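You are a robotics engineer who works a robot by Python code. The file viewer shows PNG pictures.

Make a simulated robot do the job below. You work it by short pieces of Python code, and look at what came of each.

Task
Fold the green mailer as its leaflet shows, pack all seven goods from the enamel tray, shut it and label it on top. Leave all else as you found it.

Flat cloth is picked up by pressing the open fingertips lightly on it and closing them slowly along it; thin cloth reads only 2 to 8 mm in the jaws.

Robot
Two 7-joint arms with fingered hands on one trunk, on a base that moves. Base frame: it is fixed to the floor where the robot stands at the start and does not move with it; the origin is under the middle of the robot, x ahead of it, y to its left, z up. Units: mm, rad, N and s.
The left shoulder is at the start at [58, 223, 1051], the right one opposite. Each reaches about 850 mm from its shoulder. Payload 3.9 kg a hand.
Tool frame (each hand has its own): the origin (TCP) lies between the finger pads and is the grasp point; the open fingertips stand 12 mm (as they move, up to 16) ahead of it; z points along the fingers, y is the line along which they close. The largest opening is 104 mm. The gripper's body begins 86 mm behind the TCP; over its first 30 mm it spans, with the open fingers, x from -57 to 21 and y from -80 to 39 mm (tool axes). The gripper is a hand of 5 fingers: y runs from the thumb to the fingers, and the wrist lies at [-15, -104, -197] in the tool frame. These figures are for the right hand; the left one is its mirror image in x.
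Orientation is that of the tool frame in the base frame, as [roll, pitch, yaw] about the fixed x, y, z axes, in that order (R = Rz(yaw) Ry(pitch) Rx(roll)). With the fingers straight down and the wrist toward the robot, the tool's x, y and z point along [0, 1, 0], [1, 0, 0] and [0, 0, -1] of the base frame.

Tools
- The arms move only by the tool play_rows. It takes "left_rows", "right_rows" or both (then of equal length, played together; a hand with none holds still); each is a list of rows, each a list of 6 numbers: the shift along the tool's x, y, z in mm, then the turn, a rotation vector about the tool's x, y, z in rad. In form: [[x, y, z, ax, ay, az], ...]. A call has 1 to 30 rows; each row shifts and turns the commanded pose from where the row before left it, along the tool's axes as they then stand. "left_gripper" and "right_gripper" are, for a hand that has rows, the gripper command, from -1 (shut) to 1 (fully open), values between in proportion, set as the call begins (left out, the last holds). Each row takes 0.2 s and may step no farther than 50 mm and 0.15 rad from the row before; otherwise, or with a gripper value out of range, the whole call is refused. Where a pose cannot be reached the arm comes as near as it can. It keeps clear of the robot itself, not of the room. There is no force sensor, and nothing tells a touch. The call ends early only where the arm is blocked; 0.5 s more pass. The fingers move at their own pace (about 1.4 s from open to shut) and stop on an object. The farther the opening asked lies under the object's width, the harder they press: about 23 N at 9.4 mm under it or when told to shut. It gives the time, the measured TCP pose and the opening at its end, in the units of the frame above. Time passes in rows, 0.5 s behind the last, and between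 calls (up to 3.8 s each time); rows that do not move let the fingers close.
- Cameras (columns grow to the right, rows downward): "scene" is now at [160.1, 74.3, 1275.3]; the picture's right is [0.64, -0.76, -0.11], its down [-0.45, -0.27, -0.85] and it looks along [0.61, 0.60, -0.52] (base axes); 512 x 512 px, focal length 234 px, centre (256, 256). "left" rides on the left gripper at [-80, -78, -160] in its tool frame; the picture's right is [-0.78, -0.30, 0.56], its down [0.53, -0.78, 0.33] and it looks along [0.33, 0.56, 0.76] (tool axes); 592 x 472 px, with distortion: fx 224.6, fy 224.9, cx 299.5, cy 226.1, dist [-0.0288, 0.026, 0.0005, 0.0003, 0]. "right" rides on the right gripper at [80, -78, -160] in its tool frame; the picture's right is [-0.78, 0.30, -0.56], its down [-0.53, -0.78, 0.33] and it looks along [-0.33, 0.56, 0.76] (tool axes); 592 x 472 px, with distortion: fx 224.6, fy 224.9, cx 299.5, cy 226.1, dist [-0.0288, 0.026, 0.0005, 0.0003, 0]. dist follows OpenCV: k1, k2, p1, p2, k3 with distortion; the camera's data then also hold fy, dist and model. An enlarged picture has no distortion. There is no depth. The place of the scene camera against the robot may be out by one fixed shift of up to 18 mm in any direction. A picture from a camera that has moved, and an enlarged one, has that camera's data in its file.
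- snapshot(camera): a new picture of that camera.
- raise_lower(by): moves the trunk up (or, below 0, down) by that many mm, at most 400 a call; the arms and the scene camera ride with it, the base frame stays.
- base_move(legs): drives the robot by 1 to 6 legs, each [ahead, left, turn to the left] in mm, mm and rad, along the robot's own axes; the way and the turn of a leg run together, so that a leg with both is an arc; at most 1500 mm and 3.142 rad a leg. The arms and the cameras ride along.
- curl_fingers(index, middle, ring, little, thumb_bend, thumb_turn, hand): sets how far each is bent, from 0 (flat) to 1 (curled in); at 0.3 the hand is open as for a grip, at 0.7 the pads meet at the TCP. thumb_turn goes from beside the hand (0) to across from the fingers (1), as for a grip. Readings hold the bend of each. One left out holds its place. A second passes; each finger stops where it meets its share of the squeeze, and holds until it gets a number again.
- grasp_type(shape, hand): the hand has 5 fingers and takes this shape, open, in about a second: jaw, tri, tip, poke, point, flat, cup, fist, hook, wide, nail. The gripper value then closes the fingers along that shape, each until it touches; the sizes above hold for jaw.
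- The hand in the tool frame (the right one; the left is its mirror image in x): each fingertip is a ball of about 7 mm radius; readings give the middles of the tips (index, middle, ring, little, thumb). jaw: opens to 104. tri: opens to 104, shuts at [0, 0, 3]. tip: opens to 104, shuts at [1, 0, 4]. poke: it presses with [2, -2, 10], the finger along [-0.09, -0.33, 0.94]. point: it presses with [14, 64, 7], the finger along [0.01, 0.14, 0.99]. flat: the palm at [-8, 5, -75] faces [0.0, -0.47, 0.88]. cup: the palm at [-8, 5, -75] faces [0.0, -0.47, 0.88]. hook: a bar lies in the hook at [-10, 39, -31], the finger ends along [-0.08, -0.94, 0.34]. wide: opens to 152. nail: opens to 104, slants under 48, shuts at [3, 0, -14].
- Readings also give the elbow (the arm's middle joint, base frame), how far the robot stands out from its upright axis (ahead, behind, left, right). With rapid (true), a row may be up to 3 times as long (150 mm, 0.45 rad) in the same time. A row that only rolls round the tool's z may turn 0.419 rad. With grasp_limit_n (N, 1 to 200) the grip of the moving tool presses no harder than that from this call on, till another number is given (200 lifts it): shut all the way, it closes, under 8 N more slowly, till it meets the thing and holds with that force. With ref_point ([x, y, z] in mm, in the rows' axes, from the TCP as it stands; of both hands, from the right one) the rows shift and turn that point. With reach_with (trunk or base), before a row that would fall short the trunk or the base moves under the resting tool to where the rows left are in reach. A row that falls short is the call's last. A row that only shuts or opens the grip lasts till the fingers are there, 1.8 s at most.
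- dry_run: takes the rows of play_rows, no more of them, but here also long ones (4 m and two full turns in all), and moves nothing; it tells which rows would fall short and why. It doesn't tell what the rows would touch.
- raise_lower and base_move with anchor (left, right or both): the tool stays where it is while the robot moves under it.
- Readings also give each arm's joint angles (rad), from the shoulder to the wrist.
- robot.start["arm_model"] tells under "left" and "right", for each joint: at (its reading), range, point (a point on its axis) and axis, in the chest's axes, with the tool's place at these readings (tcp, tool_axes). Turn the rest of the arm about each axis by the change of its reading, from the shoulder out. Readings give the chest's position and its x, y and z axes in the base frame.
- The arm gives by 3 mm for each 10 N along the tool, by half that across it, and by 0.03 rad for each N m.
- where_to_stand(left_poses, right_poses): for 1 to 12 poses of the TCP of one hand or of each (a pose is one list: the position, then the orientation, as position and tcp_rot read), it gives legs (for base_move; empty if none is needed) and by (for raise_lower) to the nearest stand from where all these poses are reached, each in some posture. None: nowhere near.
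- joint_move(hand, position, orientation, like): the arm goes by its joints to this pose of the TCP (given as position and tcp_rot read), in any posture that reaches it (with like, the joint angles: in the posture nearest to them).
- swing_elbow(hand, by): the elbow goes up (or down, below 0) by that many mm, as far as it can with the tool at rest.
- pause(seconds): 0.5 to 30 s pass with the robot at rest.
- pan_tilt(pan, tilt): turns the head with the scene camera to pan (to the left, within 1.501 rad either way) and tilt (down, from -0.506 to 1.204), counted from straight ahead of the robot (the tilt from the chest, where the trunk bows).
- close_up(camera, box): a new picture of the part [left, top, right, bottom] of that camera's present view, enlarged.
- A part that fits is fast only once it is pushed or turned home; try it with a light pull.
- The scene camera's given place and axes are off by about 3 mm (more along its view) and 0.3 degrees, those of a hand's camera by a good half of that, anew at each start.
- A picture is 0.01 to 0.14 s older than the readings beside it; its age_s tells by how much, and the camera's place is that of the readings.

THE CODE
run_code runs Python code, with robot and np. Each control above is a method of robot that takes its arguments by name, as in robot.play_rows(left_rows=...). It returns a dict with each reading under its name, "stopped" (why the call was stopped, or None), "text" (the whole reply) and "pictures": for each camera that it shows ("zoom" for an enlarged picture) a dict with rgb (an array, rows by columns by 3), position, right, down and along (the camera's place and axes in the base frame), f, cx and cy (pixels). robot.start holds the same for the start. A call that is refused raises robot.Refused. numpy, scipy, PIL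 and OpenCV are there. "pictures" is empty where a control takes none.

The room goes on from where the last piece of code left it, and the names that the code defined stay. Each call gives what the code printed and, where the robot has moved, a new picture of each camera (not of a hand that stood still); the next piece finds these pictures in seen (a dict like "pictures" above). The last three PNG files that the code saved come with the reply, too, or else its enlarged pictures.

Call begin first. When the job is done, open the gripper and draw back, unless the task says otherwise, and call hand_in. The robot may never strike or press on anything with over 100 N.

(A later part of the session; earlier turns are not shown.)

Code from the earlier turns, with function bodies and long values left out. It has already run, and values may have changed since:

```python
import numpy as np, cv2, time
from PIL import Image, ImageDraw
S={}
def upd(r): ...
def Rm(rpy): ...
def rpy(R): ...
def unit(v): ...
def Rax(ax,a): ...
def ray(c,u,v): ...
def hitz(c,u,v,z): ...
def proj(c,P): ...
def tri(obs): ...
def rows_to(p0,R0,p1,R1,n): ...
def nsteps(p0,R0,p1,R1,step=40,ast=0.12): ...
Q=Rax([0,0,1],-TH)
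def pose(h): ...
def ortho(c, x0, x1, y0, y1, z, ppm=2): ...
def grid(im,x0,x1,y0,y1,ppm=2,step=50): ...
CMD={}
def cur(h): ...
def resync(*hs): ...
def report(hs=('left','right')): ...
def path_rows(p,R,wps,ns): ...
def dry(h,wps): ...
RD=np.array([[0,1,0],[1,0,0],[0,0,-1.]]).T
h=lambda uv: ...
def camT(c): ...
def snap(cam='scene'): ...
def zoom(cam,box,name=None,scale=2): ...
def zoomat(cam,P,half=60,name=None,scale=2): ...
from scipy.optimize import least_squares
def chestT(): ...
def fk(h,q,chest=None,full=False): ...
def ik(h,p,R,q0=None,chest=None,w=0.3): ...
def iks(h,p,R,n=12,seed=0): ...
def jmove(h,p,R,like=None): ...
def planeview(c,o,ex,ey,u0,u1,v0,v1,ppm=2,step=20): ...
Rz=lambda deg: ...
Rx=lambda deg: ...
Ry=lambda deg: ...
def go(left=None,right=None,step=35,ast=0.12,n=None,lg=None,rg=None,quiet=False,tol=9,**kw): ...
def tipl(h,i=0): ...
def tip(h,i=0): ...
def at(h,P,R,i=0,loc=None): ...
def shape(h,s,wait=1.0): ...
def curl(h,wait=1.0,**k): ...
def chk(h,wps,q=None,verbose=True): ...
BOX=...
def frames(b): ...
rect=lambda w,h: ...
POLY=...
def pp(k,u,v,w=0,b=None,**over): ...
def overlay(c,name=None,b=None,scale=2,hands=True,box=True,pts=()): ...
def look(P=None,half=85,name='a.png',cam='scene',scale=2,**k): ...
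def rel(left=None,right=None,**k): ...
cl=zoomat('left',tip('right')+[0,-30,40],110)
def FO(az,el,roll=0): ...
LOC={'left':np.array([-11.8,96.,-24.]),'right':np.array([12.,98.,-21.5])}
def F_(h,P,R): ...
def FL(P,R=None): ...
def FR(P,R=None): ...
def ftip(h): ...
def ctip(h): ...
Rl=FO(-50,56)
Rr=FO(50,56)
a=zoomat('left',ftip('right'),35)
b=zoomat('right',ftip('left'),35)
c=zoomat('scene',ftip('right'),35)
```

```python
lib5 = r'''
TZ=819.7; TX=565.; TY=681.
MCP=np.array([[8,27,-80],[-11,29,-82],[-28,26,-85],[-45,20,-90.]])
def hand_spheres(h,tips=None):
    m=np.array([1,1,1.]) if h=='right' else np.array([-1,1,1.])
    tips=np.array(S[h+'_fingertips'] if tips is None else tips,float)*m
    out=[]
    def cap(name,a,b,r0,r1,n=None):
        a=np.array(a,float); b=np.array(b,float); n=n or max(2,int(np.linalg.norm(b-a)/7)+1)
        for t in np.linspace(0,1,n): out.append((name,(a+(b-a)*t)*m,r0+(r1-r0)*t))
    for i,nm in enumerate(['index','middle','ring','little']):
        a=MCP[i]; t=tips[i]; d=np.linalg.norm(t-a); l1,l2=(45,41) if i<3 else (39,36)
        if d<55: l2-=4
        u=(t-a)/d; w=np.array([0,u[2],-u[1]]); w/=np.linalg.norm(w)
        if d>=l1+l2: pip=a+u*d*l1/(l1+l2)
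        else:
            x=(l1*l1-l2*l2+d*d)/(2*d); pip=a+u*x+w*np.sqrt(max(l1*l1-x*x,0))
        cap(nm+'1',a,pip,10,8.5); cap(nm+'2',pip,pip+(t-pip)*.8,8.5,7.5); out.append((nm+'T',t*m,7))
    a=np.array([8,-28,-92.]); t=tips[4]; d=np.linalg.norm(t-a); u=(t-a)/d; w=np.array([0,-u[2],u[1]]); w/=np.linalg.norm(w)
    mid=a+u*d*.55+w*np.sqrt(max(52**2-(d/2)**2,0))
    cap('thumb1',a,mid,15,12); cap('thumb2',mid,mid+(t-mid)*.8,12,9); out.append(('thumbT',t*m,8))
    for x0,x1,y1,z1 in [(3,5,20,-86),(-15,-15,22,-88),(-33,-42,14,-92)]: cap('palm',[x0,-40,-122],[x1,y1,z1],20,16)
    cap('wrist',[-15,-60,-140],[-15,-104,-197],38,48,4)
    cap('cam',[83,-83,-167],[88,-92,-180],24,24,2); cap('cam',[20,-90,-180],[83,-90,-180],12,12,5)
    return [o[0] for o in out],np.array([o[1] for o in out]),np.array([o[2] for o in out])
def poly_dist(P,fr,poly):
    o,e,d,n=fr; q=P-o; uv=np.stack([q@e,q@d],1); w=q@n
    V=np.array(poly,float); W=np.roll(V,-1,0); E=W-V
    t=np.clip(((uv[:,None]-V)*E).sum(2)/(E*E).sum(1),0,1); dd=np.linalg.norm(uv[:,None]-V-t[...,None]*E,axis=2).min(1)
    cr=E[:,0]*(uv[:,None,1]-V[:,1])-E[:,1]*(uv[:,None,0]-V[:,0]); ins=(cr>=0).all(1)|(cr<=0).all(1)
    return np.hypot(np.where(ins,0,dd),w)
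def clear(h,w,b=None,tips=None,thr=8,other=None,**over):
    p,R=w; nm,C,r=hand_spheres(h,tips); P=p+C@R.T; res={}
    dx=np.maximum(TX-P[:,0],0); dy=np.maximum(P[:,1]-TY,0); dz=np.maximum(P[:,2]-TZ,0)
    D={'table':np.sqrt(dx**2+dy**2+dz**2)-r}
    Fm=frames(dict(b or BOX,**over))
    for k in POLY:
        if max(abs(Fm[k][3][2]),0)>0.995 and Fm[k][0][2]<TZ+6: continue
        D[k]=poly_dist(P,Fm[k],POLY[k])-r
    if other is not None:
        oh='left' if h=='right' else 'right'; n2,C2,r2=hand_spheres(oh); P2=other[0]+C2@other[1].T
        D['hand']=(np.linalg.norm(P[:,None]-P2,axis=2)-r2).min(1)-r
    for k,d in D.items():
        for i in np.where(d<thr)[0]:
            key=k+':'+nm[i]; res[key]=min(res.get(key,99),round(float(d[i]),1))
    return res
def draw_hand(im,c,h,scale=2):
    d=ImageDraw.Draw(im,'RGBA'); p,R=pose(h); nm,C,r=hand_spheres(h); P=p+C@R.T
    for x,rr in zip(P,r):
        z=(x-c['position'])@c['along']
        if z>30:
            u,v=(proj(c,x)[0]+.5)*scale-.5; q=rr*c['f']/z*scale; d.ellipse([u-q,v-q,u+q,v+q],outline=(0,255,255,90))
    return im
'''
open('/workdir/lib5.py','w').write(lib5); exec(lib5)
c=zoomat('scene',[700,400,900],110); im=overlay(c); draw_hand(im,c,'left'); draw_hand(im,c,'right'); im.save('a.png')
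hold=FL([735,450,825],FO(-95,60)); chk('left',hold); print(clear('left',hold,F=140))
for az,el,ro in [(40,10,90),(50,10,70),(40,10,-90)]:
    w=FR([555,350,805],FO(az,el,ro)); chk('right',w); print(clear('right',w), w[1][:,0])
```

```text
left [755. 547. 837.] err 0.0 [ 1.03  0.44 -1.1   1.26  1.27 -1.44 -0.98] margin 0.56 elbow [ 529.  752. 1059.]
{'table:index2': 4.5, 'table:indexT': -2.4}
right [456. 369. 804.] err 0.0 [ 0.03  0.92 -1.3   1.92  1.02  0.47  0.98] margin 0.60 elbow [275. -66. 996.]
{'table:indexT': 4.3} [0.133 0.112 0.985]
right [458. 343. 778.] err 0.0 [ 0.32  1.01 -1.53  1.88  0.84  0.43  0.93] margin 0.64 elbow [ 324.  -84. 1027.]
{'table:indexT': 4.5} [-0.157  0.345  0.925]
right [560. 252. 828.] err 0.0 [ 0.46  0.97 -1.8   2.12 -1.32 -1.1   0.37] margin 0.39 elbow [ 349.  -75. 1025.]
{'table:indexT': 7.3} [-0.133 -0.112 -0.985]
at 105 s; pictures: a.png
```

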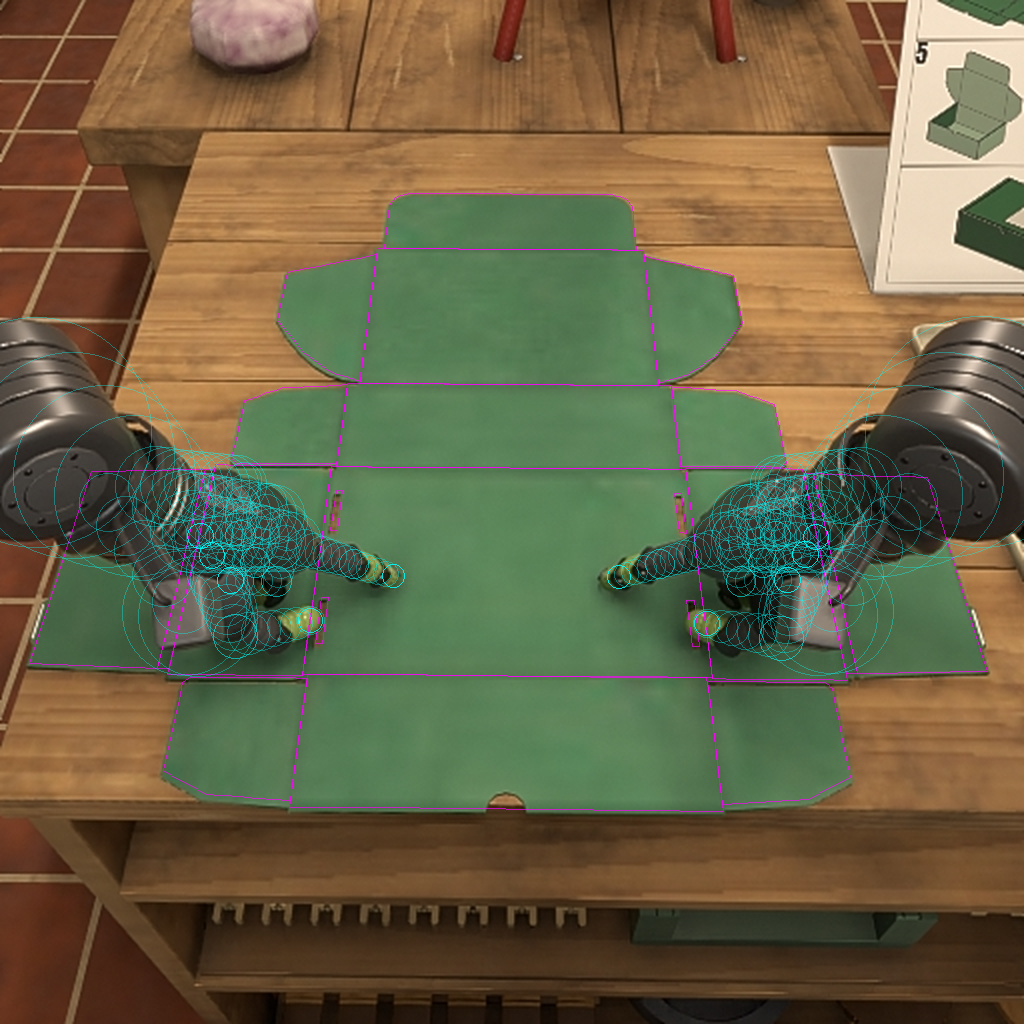

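```python
rel(left=[0,0,25],right=[0,0,25])
Rh=FO(-92,60)
go(left=[FL([730,450,850],Rh)],right=[FR([620,320,900],FO(45,40,40))])
go(left=FL([730,450,825]),step=8)
Rf=FO(40,10,90)
go(right=[FR([530,340,860],Rf),FR([540,350,803],Rf)])
print(S['right_joint angles'],S['left_joint angles'])
c=look([565,350,815],half=45,cam='right',name='a.png',pts=[[565,y,TZ] for y in range(300,420,20)])
c=look([565,350,815],half=45,name='b.png',pts=[[565,y,TZ] for y in range(300,420,20)])
```

```text
left: p=[649.8 553.8 854.4] w=52.3 err=[-0.7  0.5  0.5] aerr=[-0.002 -0.002 -0.001]
right: p=[649.9 249.3 856.9] w=51.8 err=[ 0.  -1.3 -0. ] aerr=[-0.004 -0.002 -0.002]
left: p=[744.1 550.3 861.1] w=50.8 err=[-1.1  2.6 -0.7] aerr=[ 0.001 -0.002 -0.002]
right: p=[525.7 283.7 887.3] w=51.2 err=[-0.5 -0.8 -0.9] aerr=[-0.004 -0.004  0.002]
left: p=[743.2 550.  837.2] w=52.4 err=[-2.   2.2  0.4] aerr=[-0.005 -0.001 -0.001]
right: p=[442.1 367.5 801.9] w=51.1 err=[ 1.3 -1.7 -0.1] aerr=[ 0.    -0.003 -0.001]
[-0.248, 0.864, -0.983, 1.922, 0.621, 0.375, 1.258] [1.035, 0.485, -1.133, 1.351, 1.283, -1.417, -0.874]
at 114 s; pictures: scene, right, left, a.png, b.png
```

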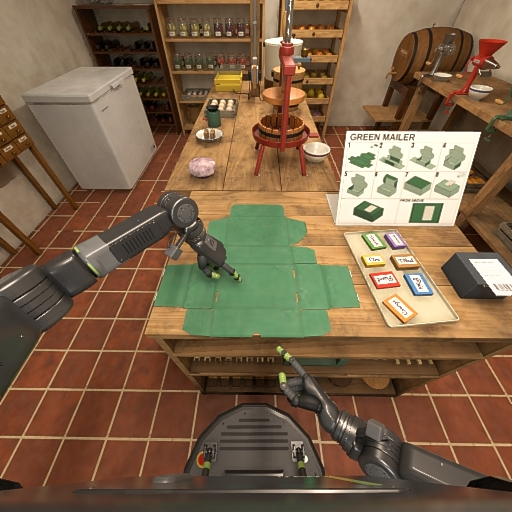

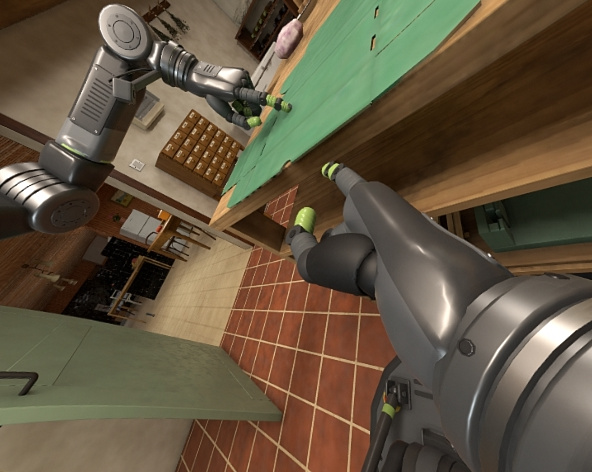

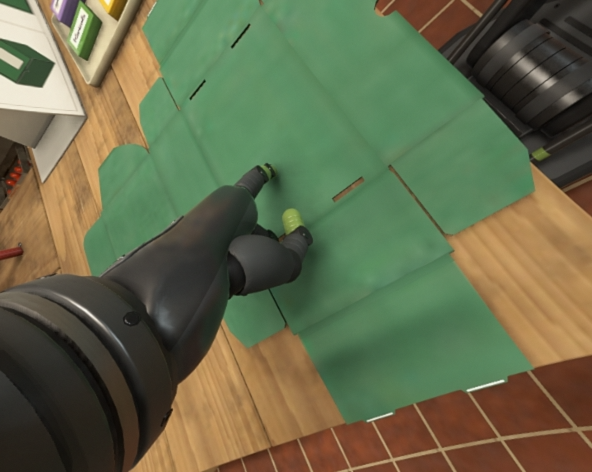

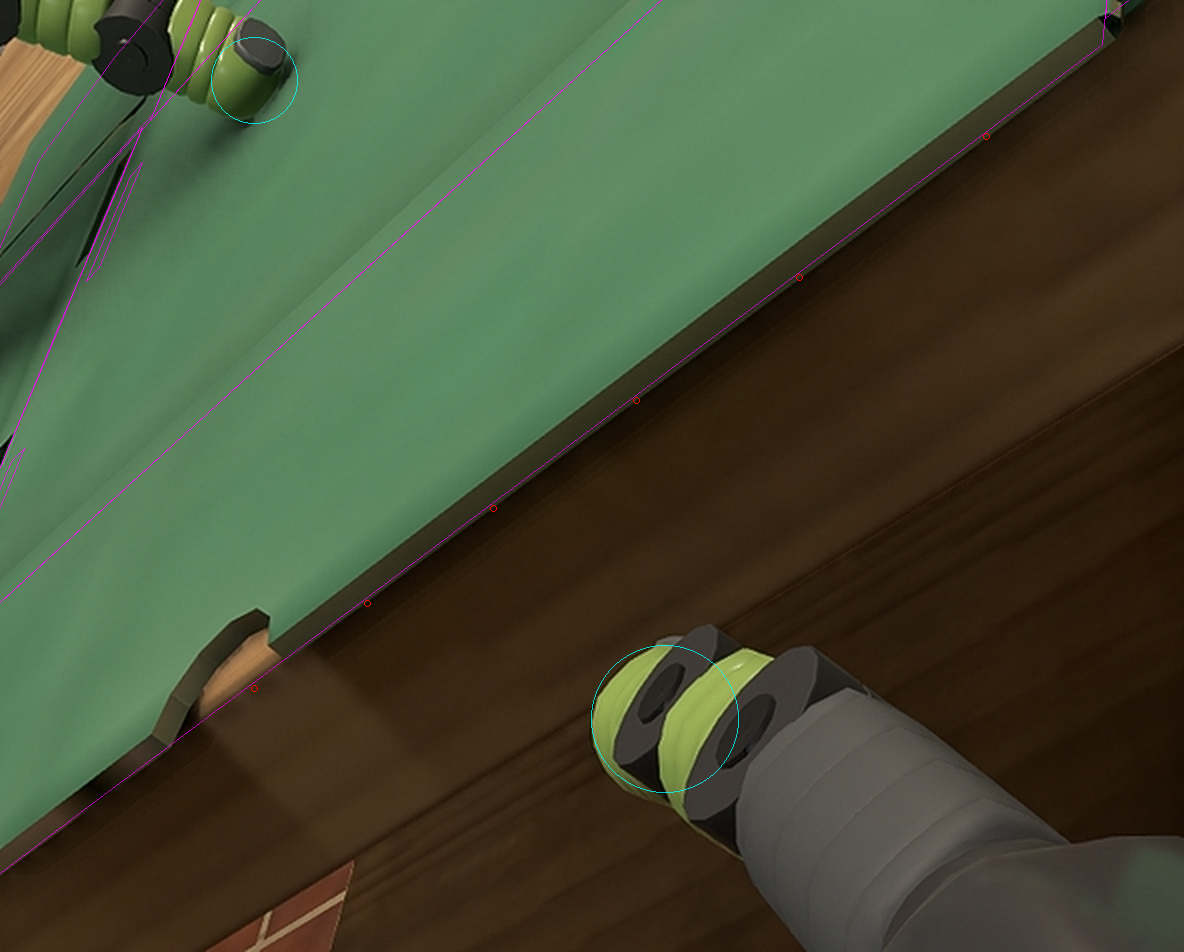

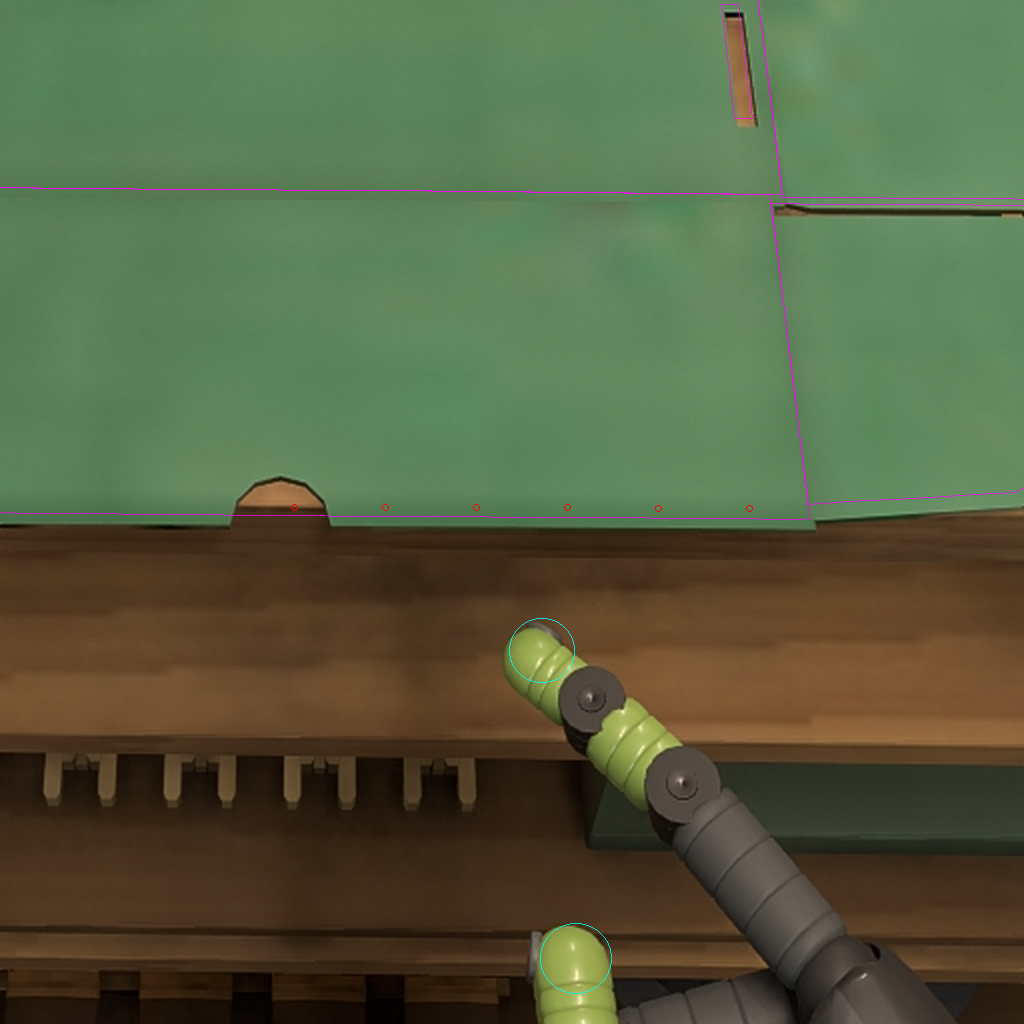

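```python
BOX['x']-=2; BOX['z']=821.8
go(right=FR([556.5,350,806]),step=6)
go(right=[FR([556.5,350,827]),FR([563,350,837]),FR([580,350,842])],step=4)
c=look([620,400,840],half=70,name='a.png',b=dict(BOX,F=26))
```

```text
right: p=[458.1 369.8 804. ] w=51.1 err=[ 0.8  0.6 -1. ] aerr=[ 0.    -0.003 -0.001]
right: p=[480.9 370.1 839.4] w=54.0 err=[ 0.1  0.8 -1.6] aerr=[-0.001  0.001 -0.003]
at 119 s; pictures: scene, right, a.png
```

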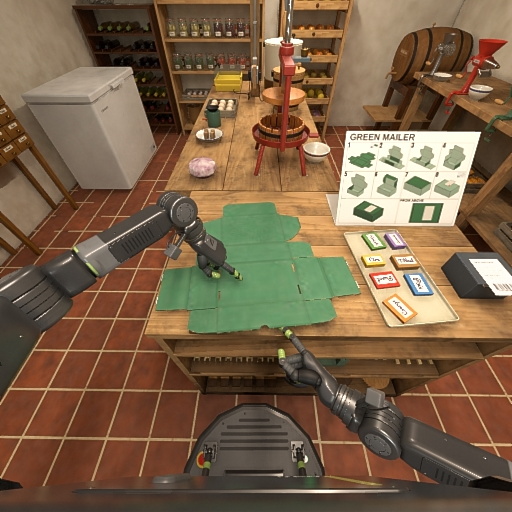

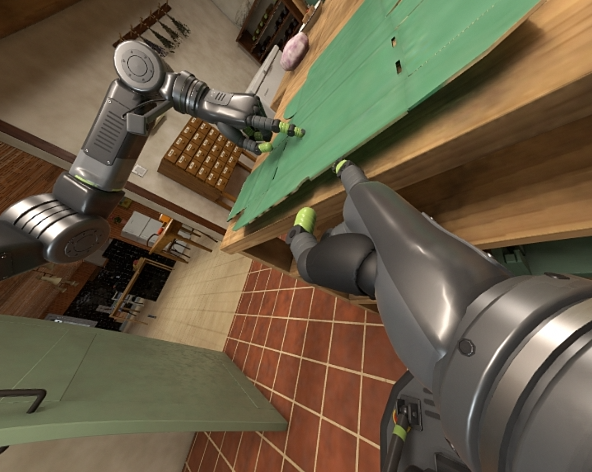

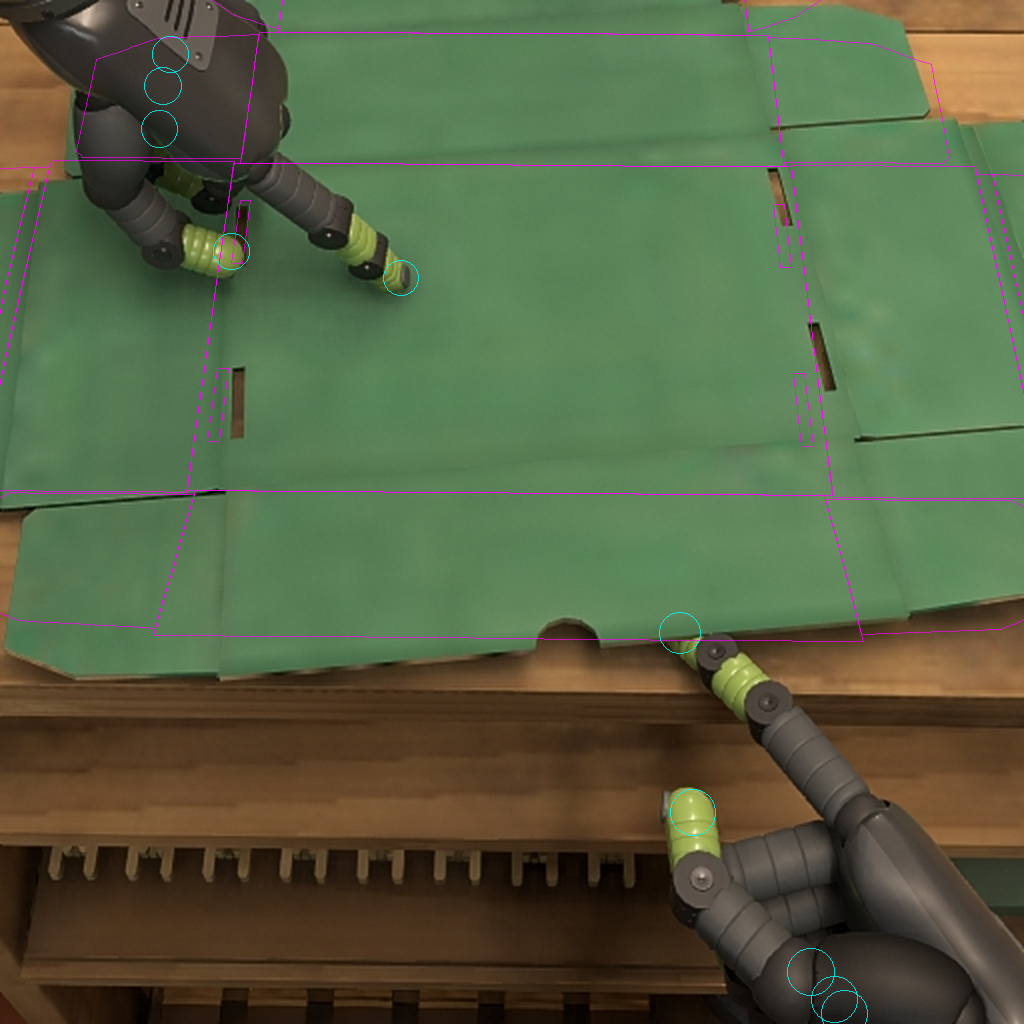

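```python
c1=zoom('right',[200,0,560,240],'a.png'); 
c2=zoom('scene',[150,195,370,345],'b.png')
print(tip('left'),tipl('left'),pose('left')[0]-CMD['left'][0])
```

```text
[727.704 446.476 831.926] [-12.3  99.2 -27.6] [-2.059  0.917  3.274]
at 119 s; pictures: a.png, b.png
```

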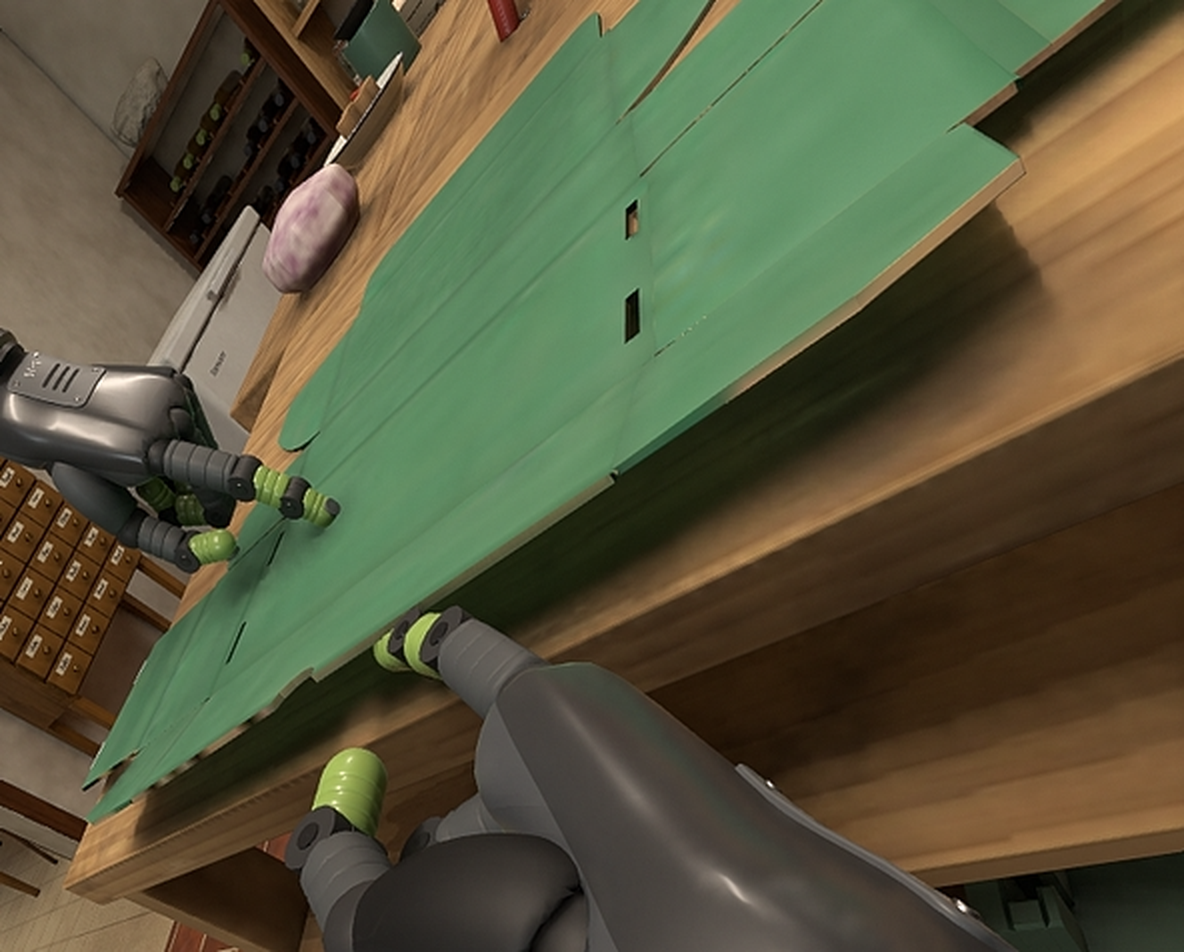

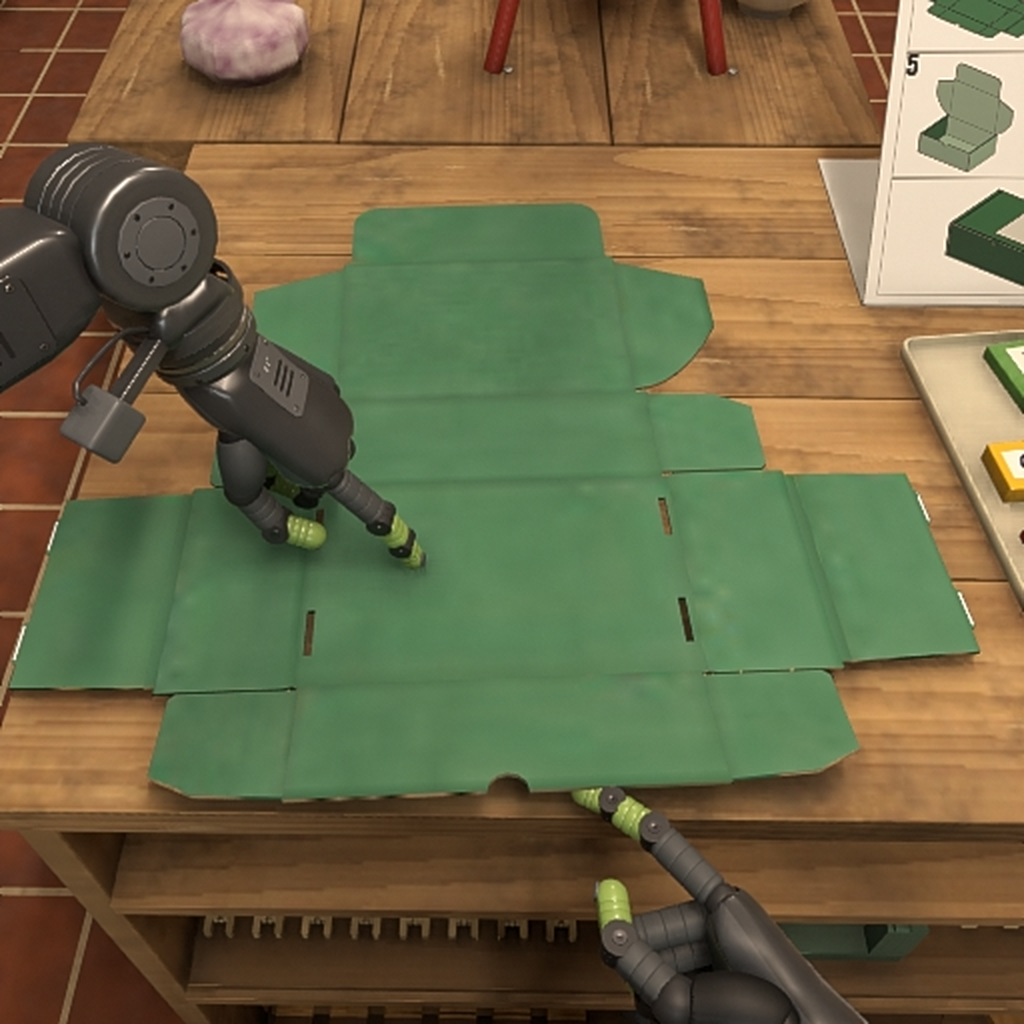

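```python
src=open('/workdir/lib4.py').read()
i0=src.index('def frames(b):'); i1=src.index('rect=lambda')
exec(src[i0:i1].replace("R0=Rz(b['yaw'])","R0=Rz(b['yaw'])@Ry(b.get('pitch',0))@Rx(b.get('roll',0))"))
BOX.update(pitch=0,roll=0)
def fit(obs,free,b=None,scale=2,commit=True):
    # obs: (cam,(px,py),panel,u,v)
    b=dict(b or BOX)
    def f(x):
        Fm=frames(dict(b,**dict(zip(free,x)))); out=[]
        for c,uv,k,u,v in obs:
            o,e,d,n=Fm[k]; P=o+u*e+v*d; z=(P-c['position'])@c['along']
            out+=list((proj(c,P)[0]-((np.array(uv)+.5)/scale-.5))*z/c['f'])
        return np.array(out)
    s=least_squares(f,[b[k] for k in free]); b.update({k:round(float(x),2) for k,x in zip(free,s.x)})
    print({k:b[k] for k in free},'res mm',np.linalg.norm(s.fun.reshape(-1,2),axis=1).round(1))
    if commit: BOX.update(b)
    return b
obs=[(c2,(309,633),'base',112,-41),(c2,(686,619),'base',-112,-41),(c2,(665,516),'base',-112,41),(c2,(282,799),'F',116.2,78.5),(c2,(733,779),'F',-116.2,78.5),
(c1,(631,315),'base',-112,-41),(c1,(631,220),'base',-112,41),(c1,(236,642),'base',112,-41),(c1,(613,475),'F',-116.2,78.5)]
b=fit(obs,['x','y','z','yaw','pitch','roll','F'])
print(pp('base',0,-77),pp('base',119,77),pp('base',-119,77),pp('base',119,-77),pp('base',-119,-77),ftip('right'))
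```

```text
{'x': 719.09, 'y': 402.83, 'z': 828.56, 'yaw': 2.5, 'pitch': 4.17, 'roll': -0.03, 'F': 10.84} res mm [2.7 1.7 2.2 1.1 1.5 2.  2.1 1.8 1.4]
[642.367 399.48  834.159] [790.618 525.066 822.899] [801.008 287.293 823.023] [637.172 518.367 834.097] [647.562 280.594 834.221] [580.074 350.53  840.255]
at 119 s; pictures: none, as the robot has not moved
```

```python
rel(left=[0,10,50])
shape('left','jaw',1.5); print(S['left_fingertips'])
Rj=Rz(-87.5)@RD
chk('left',([672,402,826],Rj))
go(left=([672,402,875],Rj))
for z in (845,836,830,826):
    go(left=([672,402,z],Rj),step=5); print(S['left_fingertips'])
c=look([660,400,840],half=70,name='a.png',b=dict(BOX,F=24,pitch=0,z=821.8))
c1=zoom('right',[200,0,560,240],'b.png')
```

```text
left: p=[742.9 559.6 887.5] w=50.2 err=[-2.4  1.8  0.7] aerr=[-0.    -0.003  0.001]
[[-5.6, 58.5, 3.5], [11.5, 59.3, 3.7], [26.9, 60.4, 0.1], [44.6, 56.4, -18.2], [0.4, -60.2, 0.7]]
left [672 402 826] err 0.0 [ 0.81  0.4  -1.06  1.58  1.24 -1.15 -0.64] margin 0.80 elbow [ 493.  743. 1003.]
left: p=[670.6 404.9 875.3] w=96.3 err=[-1.4  2.9  0.3] aerr=[ 0.003  0.001 -0.002]
left: p=[671.8 403.4 846.1] w=96.3 err=[-0.2  1.4  1.1] aerr=[ 0.003  0.001 -0.002]
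[[-5.6, 58.5, 3.5], [11.5, 59.3, 3.7], [26.9, 60.4, 0.1], [44.6, 56.4, -18.2], [0.4, -60.2, 0.7]]
left: p=[670.3 403.7 836. ] w=96.3 err=[-1.7  1.7  0. ] aerr=[ 0.003  0.001 -0.002]
[[-5.6, 58.5, 3.5], [11.5, 59.3, 3.7], [26.9, 60.4, 0.1], [44.6, 56.4, -18.2], [0.4, -60.2, 0.7]]
left: p=[670.3 403.5 833.3] w=95.9 err=[-1.7  1.5  3.3] aerr=[-0.008 -0.002 -0.004]
[[-5.6, 58.5, 3.5], [11.3, 59.3, 3.4], [26.9, 60.4, 0.1], [44.6, 56.4, -18.2], [0.4, -60.2, 0.7]]
left: p=[672.  404.1 832.1] w=95.9 err=[-0.   2.1  6.1] aerr=[-0.018 -0.004 -0.002]
[[-5.6, 58.5, 3.5], [11.2, 59.0, 4.5], [26.9, 60.4, 0.1], [44.6, 56.4, -18.2], [0.4, -60.2, 0.7]]
at 131 s; pictures: scene, right, left, a.png, b.png
```

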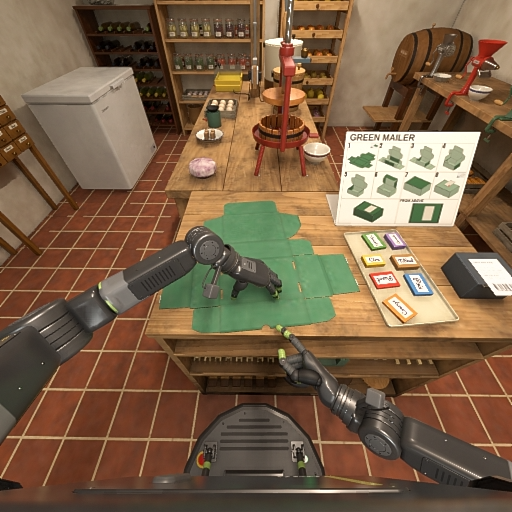

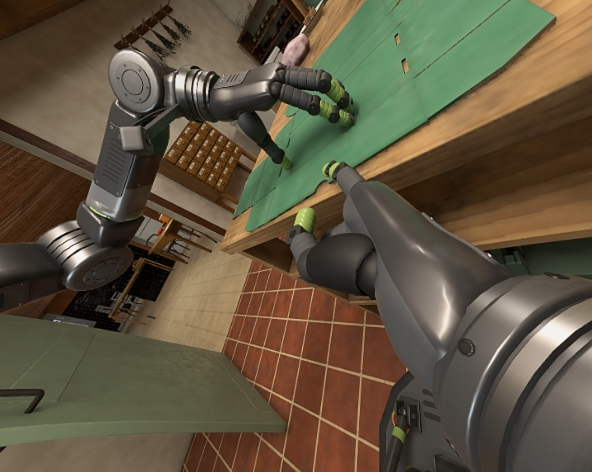

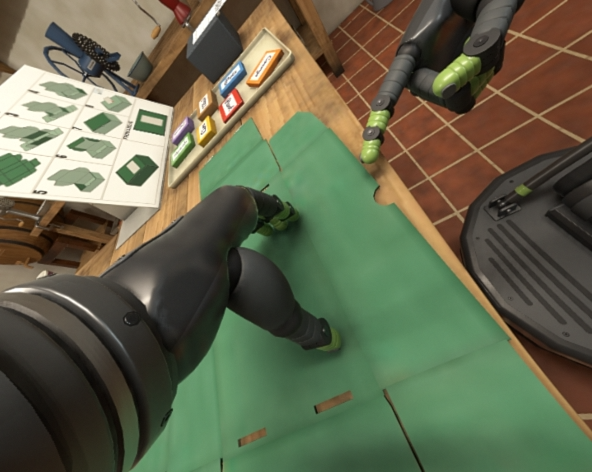

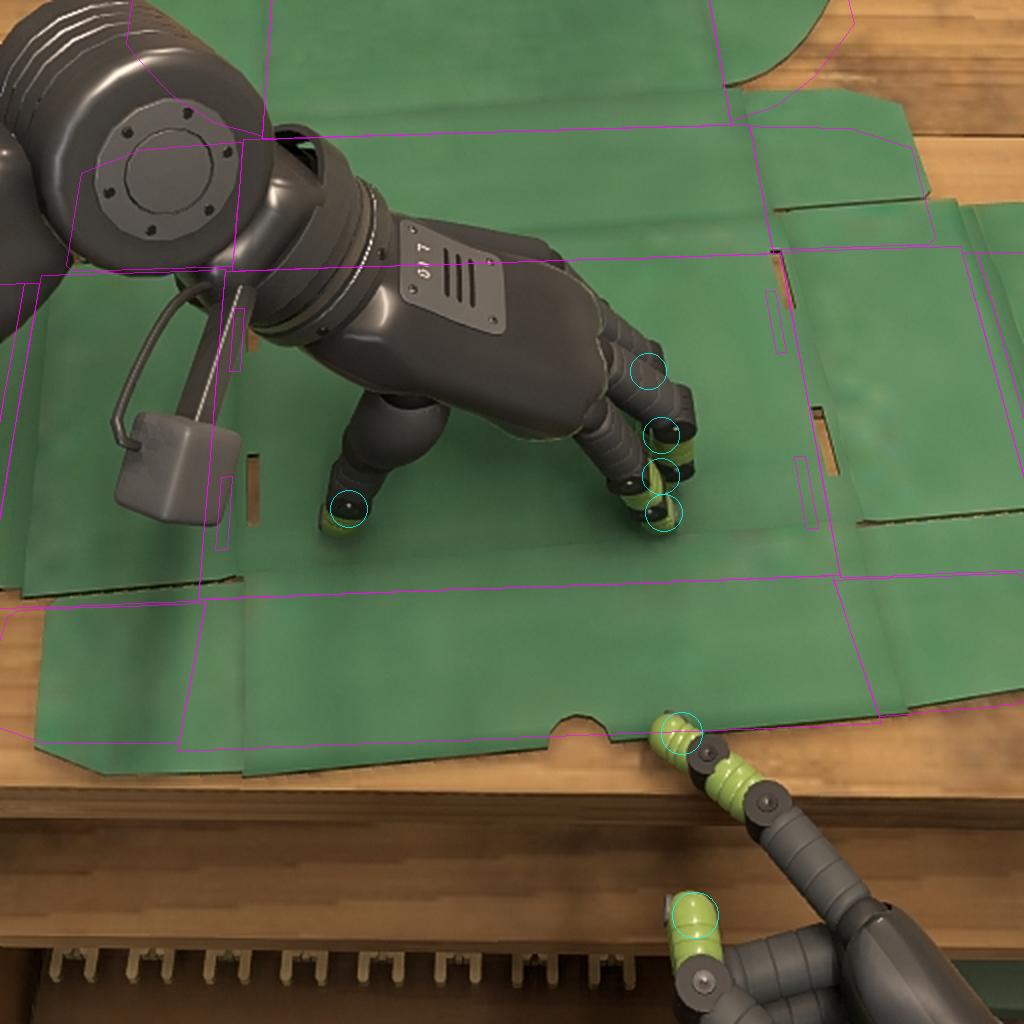

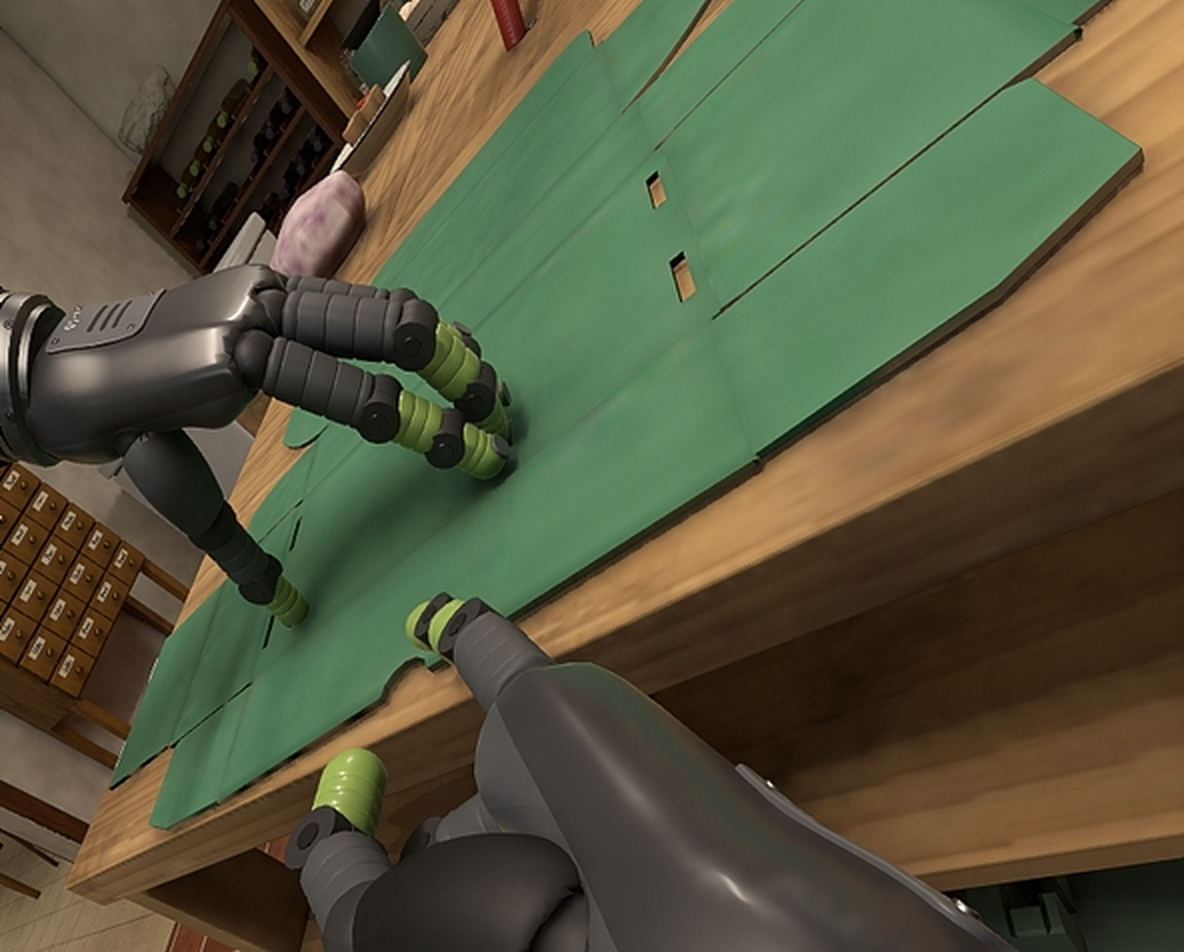

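```python
BOX.update(z=821.8,pitch=0,roll=0,F=0)
obs=[(c,(253,491),'base',112,-41),(c,(825,441),'base',-112,-41),(c,(783,279),'base',-112,41),(c,(243,776),'F',116.2,78.5),(c,(908,711),'F',-116.2,78.5)]
b=fit(obs,['x','y','yaw'])
print(pp('F',-30,78.5),pp('F',30,78.5),pp('F',100,78.5))
for az,el,ro in [(5,22,180),(20,22,180),(35,22,180),(35,22,160)]:
    w=FR([570,360,827.5],FO(az,el,ro)); chk('right',[FR([540,350,860],FO(40,10,135)),w]); print(clear('right',w))
```

```text
{'x': 736.07, 'y': 395.0, 'yaw': 5.86} res mm [1.1 0.5 0.7 0.8 1.2]
[584.247 349.26  821.8  ] [578.121 408.947 821.8  ] [570.974 478.581 821.8  ]
right [458. 365. 917.] err 0.0 [-0.29  0.92 -0.99  2.16  0.91  0.45  1.69] margin 0.35 elbow [ 213.  -66. 1003.]
right [541. 369. 924.] err 0.0 [-0.49  0.2  -0.88  2.11  1.58  0.79  1.33] margin 0.40 elbow [121. 134. 919.]
{'table:index2': 5.6, 'table:indexT': 0.2}
right [458. 365. 917.] err 0.0 [-0.29  0.92 -0.99  2.16  0.91  0.45  1.69] margin 0.35 elbow [ 213.  -66. 1003.]
right [539. 362. 924.] err 0.0 [-0.34  0.52 -0.96  2.22  1.8   0.72  1.36] margin 0.29 elbow [174.  36. 930.]
{'table:index2': 5.3, 'table:indexT': 0.2}
right [458. 365. 917.] err 0.0 [-0.29  0.92 -0.99  2.16  0.91  0.45  1.69] margin 0.35 elbow [ 213.  -66. 1003.]
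right [540. 353. 924.] err 0.0 [-0.25  0.75 -0.94  2.26  1.89  0.49  1.48] margin 0.25 elbow [211. -29. 965.]
{'table:index2': 4.6, 'table:indexT': 0.2}
right [458. 365. 917.] err 0.0 [-0.29  0.92 -0.99  2.16  0.91  0.45  1.69] margin 0.35 elbow [ 213.  -66. 1003.]
right [522. 373. 915.] err 0.0 [-0.62  0.4  -0.45  2.24  0.88 -0.13  1.95] margin 0.28 elbow [ 99.  64. 953.]
{'table:index2': 4.3, 'table:indexT': 0.2}
at 131 s; pictures: none, as the robot has not moved
```

```python
Rs=FO(20,21,180)
go(right=[FR([540,360,860],FO(40,10,90)),FR([545,400,860],FO(30,15,135)),FR([560,412,845],Rs)])
print(S['right_joint angles'])
for z in (834,830,827,825):
    go(right=FR([567,412,z]),step=6); print(tip('right'),tipl('right'))
c=look(ftip('right'),half=35,cam='left',name='a.png')
c=look(ftip('right'),half=35,cam='right',name='b.png')
```

```text
STOPPED: None ["right hand out of reach, approached as far as the arm can: row 10 (row 10: the arm would meet the robot's body; short by 10.0 mm and 0.087 rad)"]
right target [527.5 412.9 940.7]
right: p=[467.9 427.8 913.5] w=51.1
Traceback (most recent call last):
  File "code31", line 3, in <module>
    go(right=[FR([540,360,860],FO(40,10,90)),FR([545,400,860],FO(30,15,135)),FR([560,412,845],Rs)])
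    ~~^^^^^^^^^^^^^^^^^^^^^^^^^^^^^^^^^^^^^^^^^^^^^^^^^^^^^^^^^^^^^^^^^^^^^^^^^^^^^^^^^^^^^^^^^^^^^
RuntimeError: stopped
at 136 s; pictures: scene, right
```

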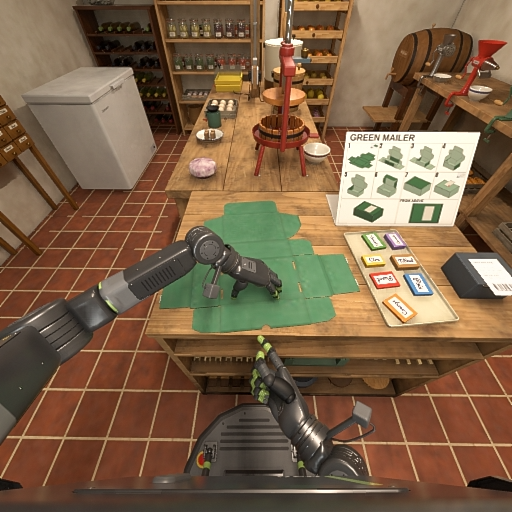

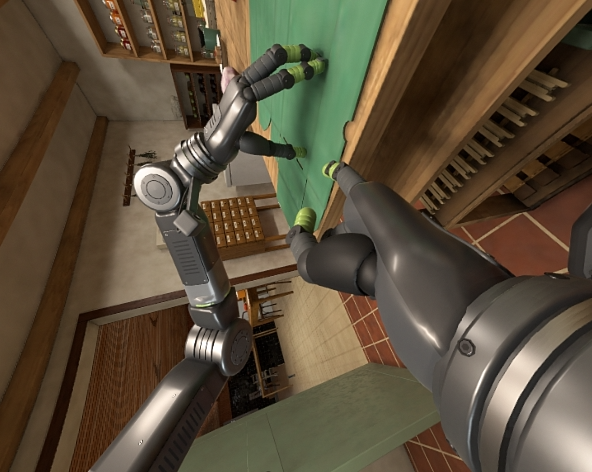

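```python
print(S['right_joint angles'],Q@np.array(S['right_elbow']))
def dry(h,wps,n=3):
    if isinstance(wps,tuple): wps=[wps]
    p,R=cur(h); rows=path_rows(p,R,[(np.array(a,float),b) for a,b in wps],[n]*len(wps))
    return robot.dry_run(**{h+'_rows':rows})['text'].split('\n')[0]
for az in (25,35,45):
    print(az,dry('right',[FR([555,345,860],FO(az+10,15,140)),FR([565,345,845],FO(az,21,180)),FR([575,345,826],FO(az,21,180))]))
```

```text
[-0.6, 0.449, -0.667, 2.189, 0.949, 0.079, 1.274] [107.452  54.822 956.5  ]
25 every row is in reach
35 every row is in reach
45 every row is in reach
at 138 s; pictures: scene
```

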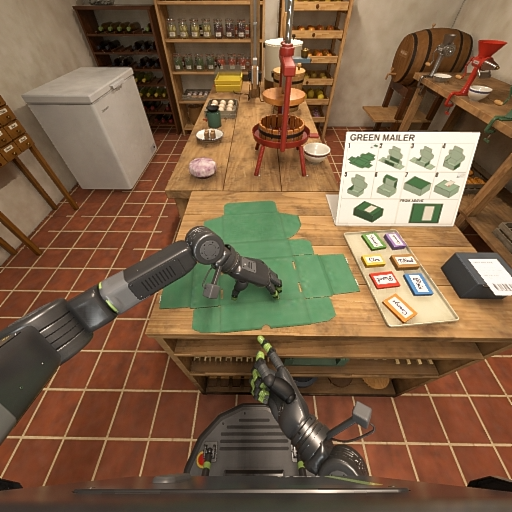

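```python
Rs=FO(28,21,180)
go(right=[FR([555,350,860],FO(38,15,140)),FR([565,350,845],Rs)])
print(S['right_joint angles'])
for z in (834,830,827,825):
    go(right=FR([572,352,z]),step=6); print(tip('right'),tipl('right'))
c=look(ftip('right'),half=35,cam='left',name='a.png')
c=look(ftip('right'),half=35,cam='right',name='b.png')
```

```text
right: p=[532.1 343.7 938.5] w=51.1 err=[-0.6 -2.7 -2.2] aerr=[-0.003 -0.    -0.006]
[-0.813, 0.026, -0.279, 2.309, 1.178, -0.262, 1.747]
right: p=[539.6 347.  928.4] w=51.1 err=[-0.1 -1.4 -1.3] aerr=[-0.003 -0.    -0.006]
[567.083 348.236 832.076] [ 11.4  96.  -26.3]
right: p=[538.9 345.8 925. ] w=51.1 err=[-0.8 -2.6 -0.7] aerr=[-0.002 -0.002 -0.005]
[566.581 347.121 828.726] [ 11.4  96.  -26.3]
right: p=[539.4 346.2 922.4] w=50.8 err=[-0.3 -2.2 -0.3] aerr=[-0.004  0.    -0.005]
[568.136 347.299 827.369] [ 12.1  95.4 -24.7]
right: p=[540.1 345.1 921.1] w=50.1 err=[ 0.4 -3.3  0.4] aerr=[-0.003 -0.003 -0.007]
[569.786 346.65  827.414] [ 12.   94.7 -23.4]
at 146 s; pictures: scene, right, left, a.png, b.png
```

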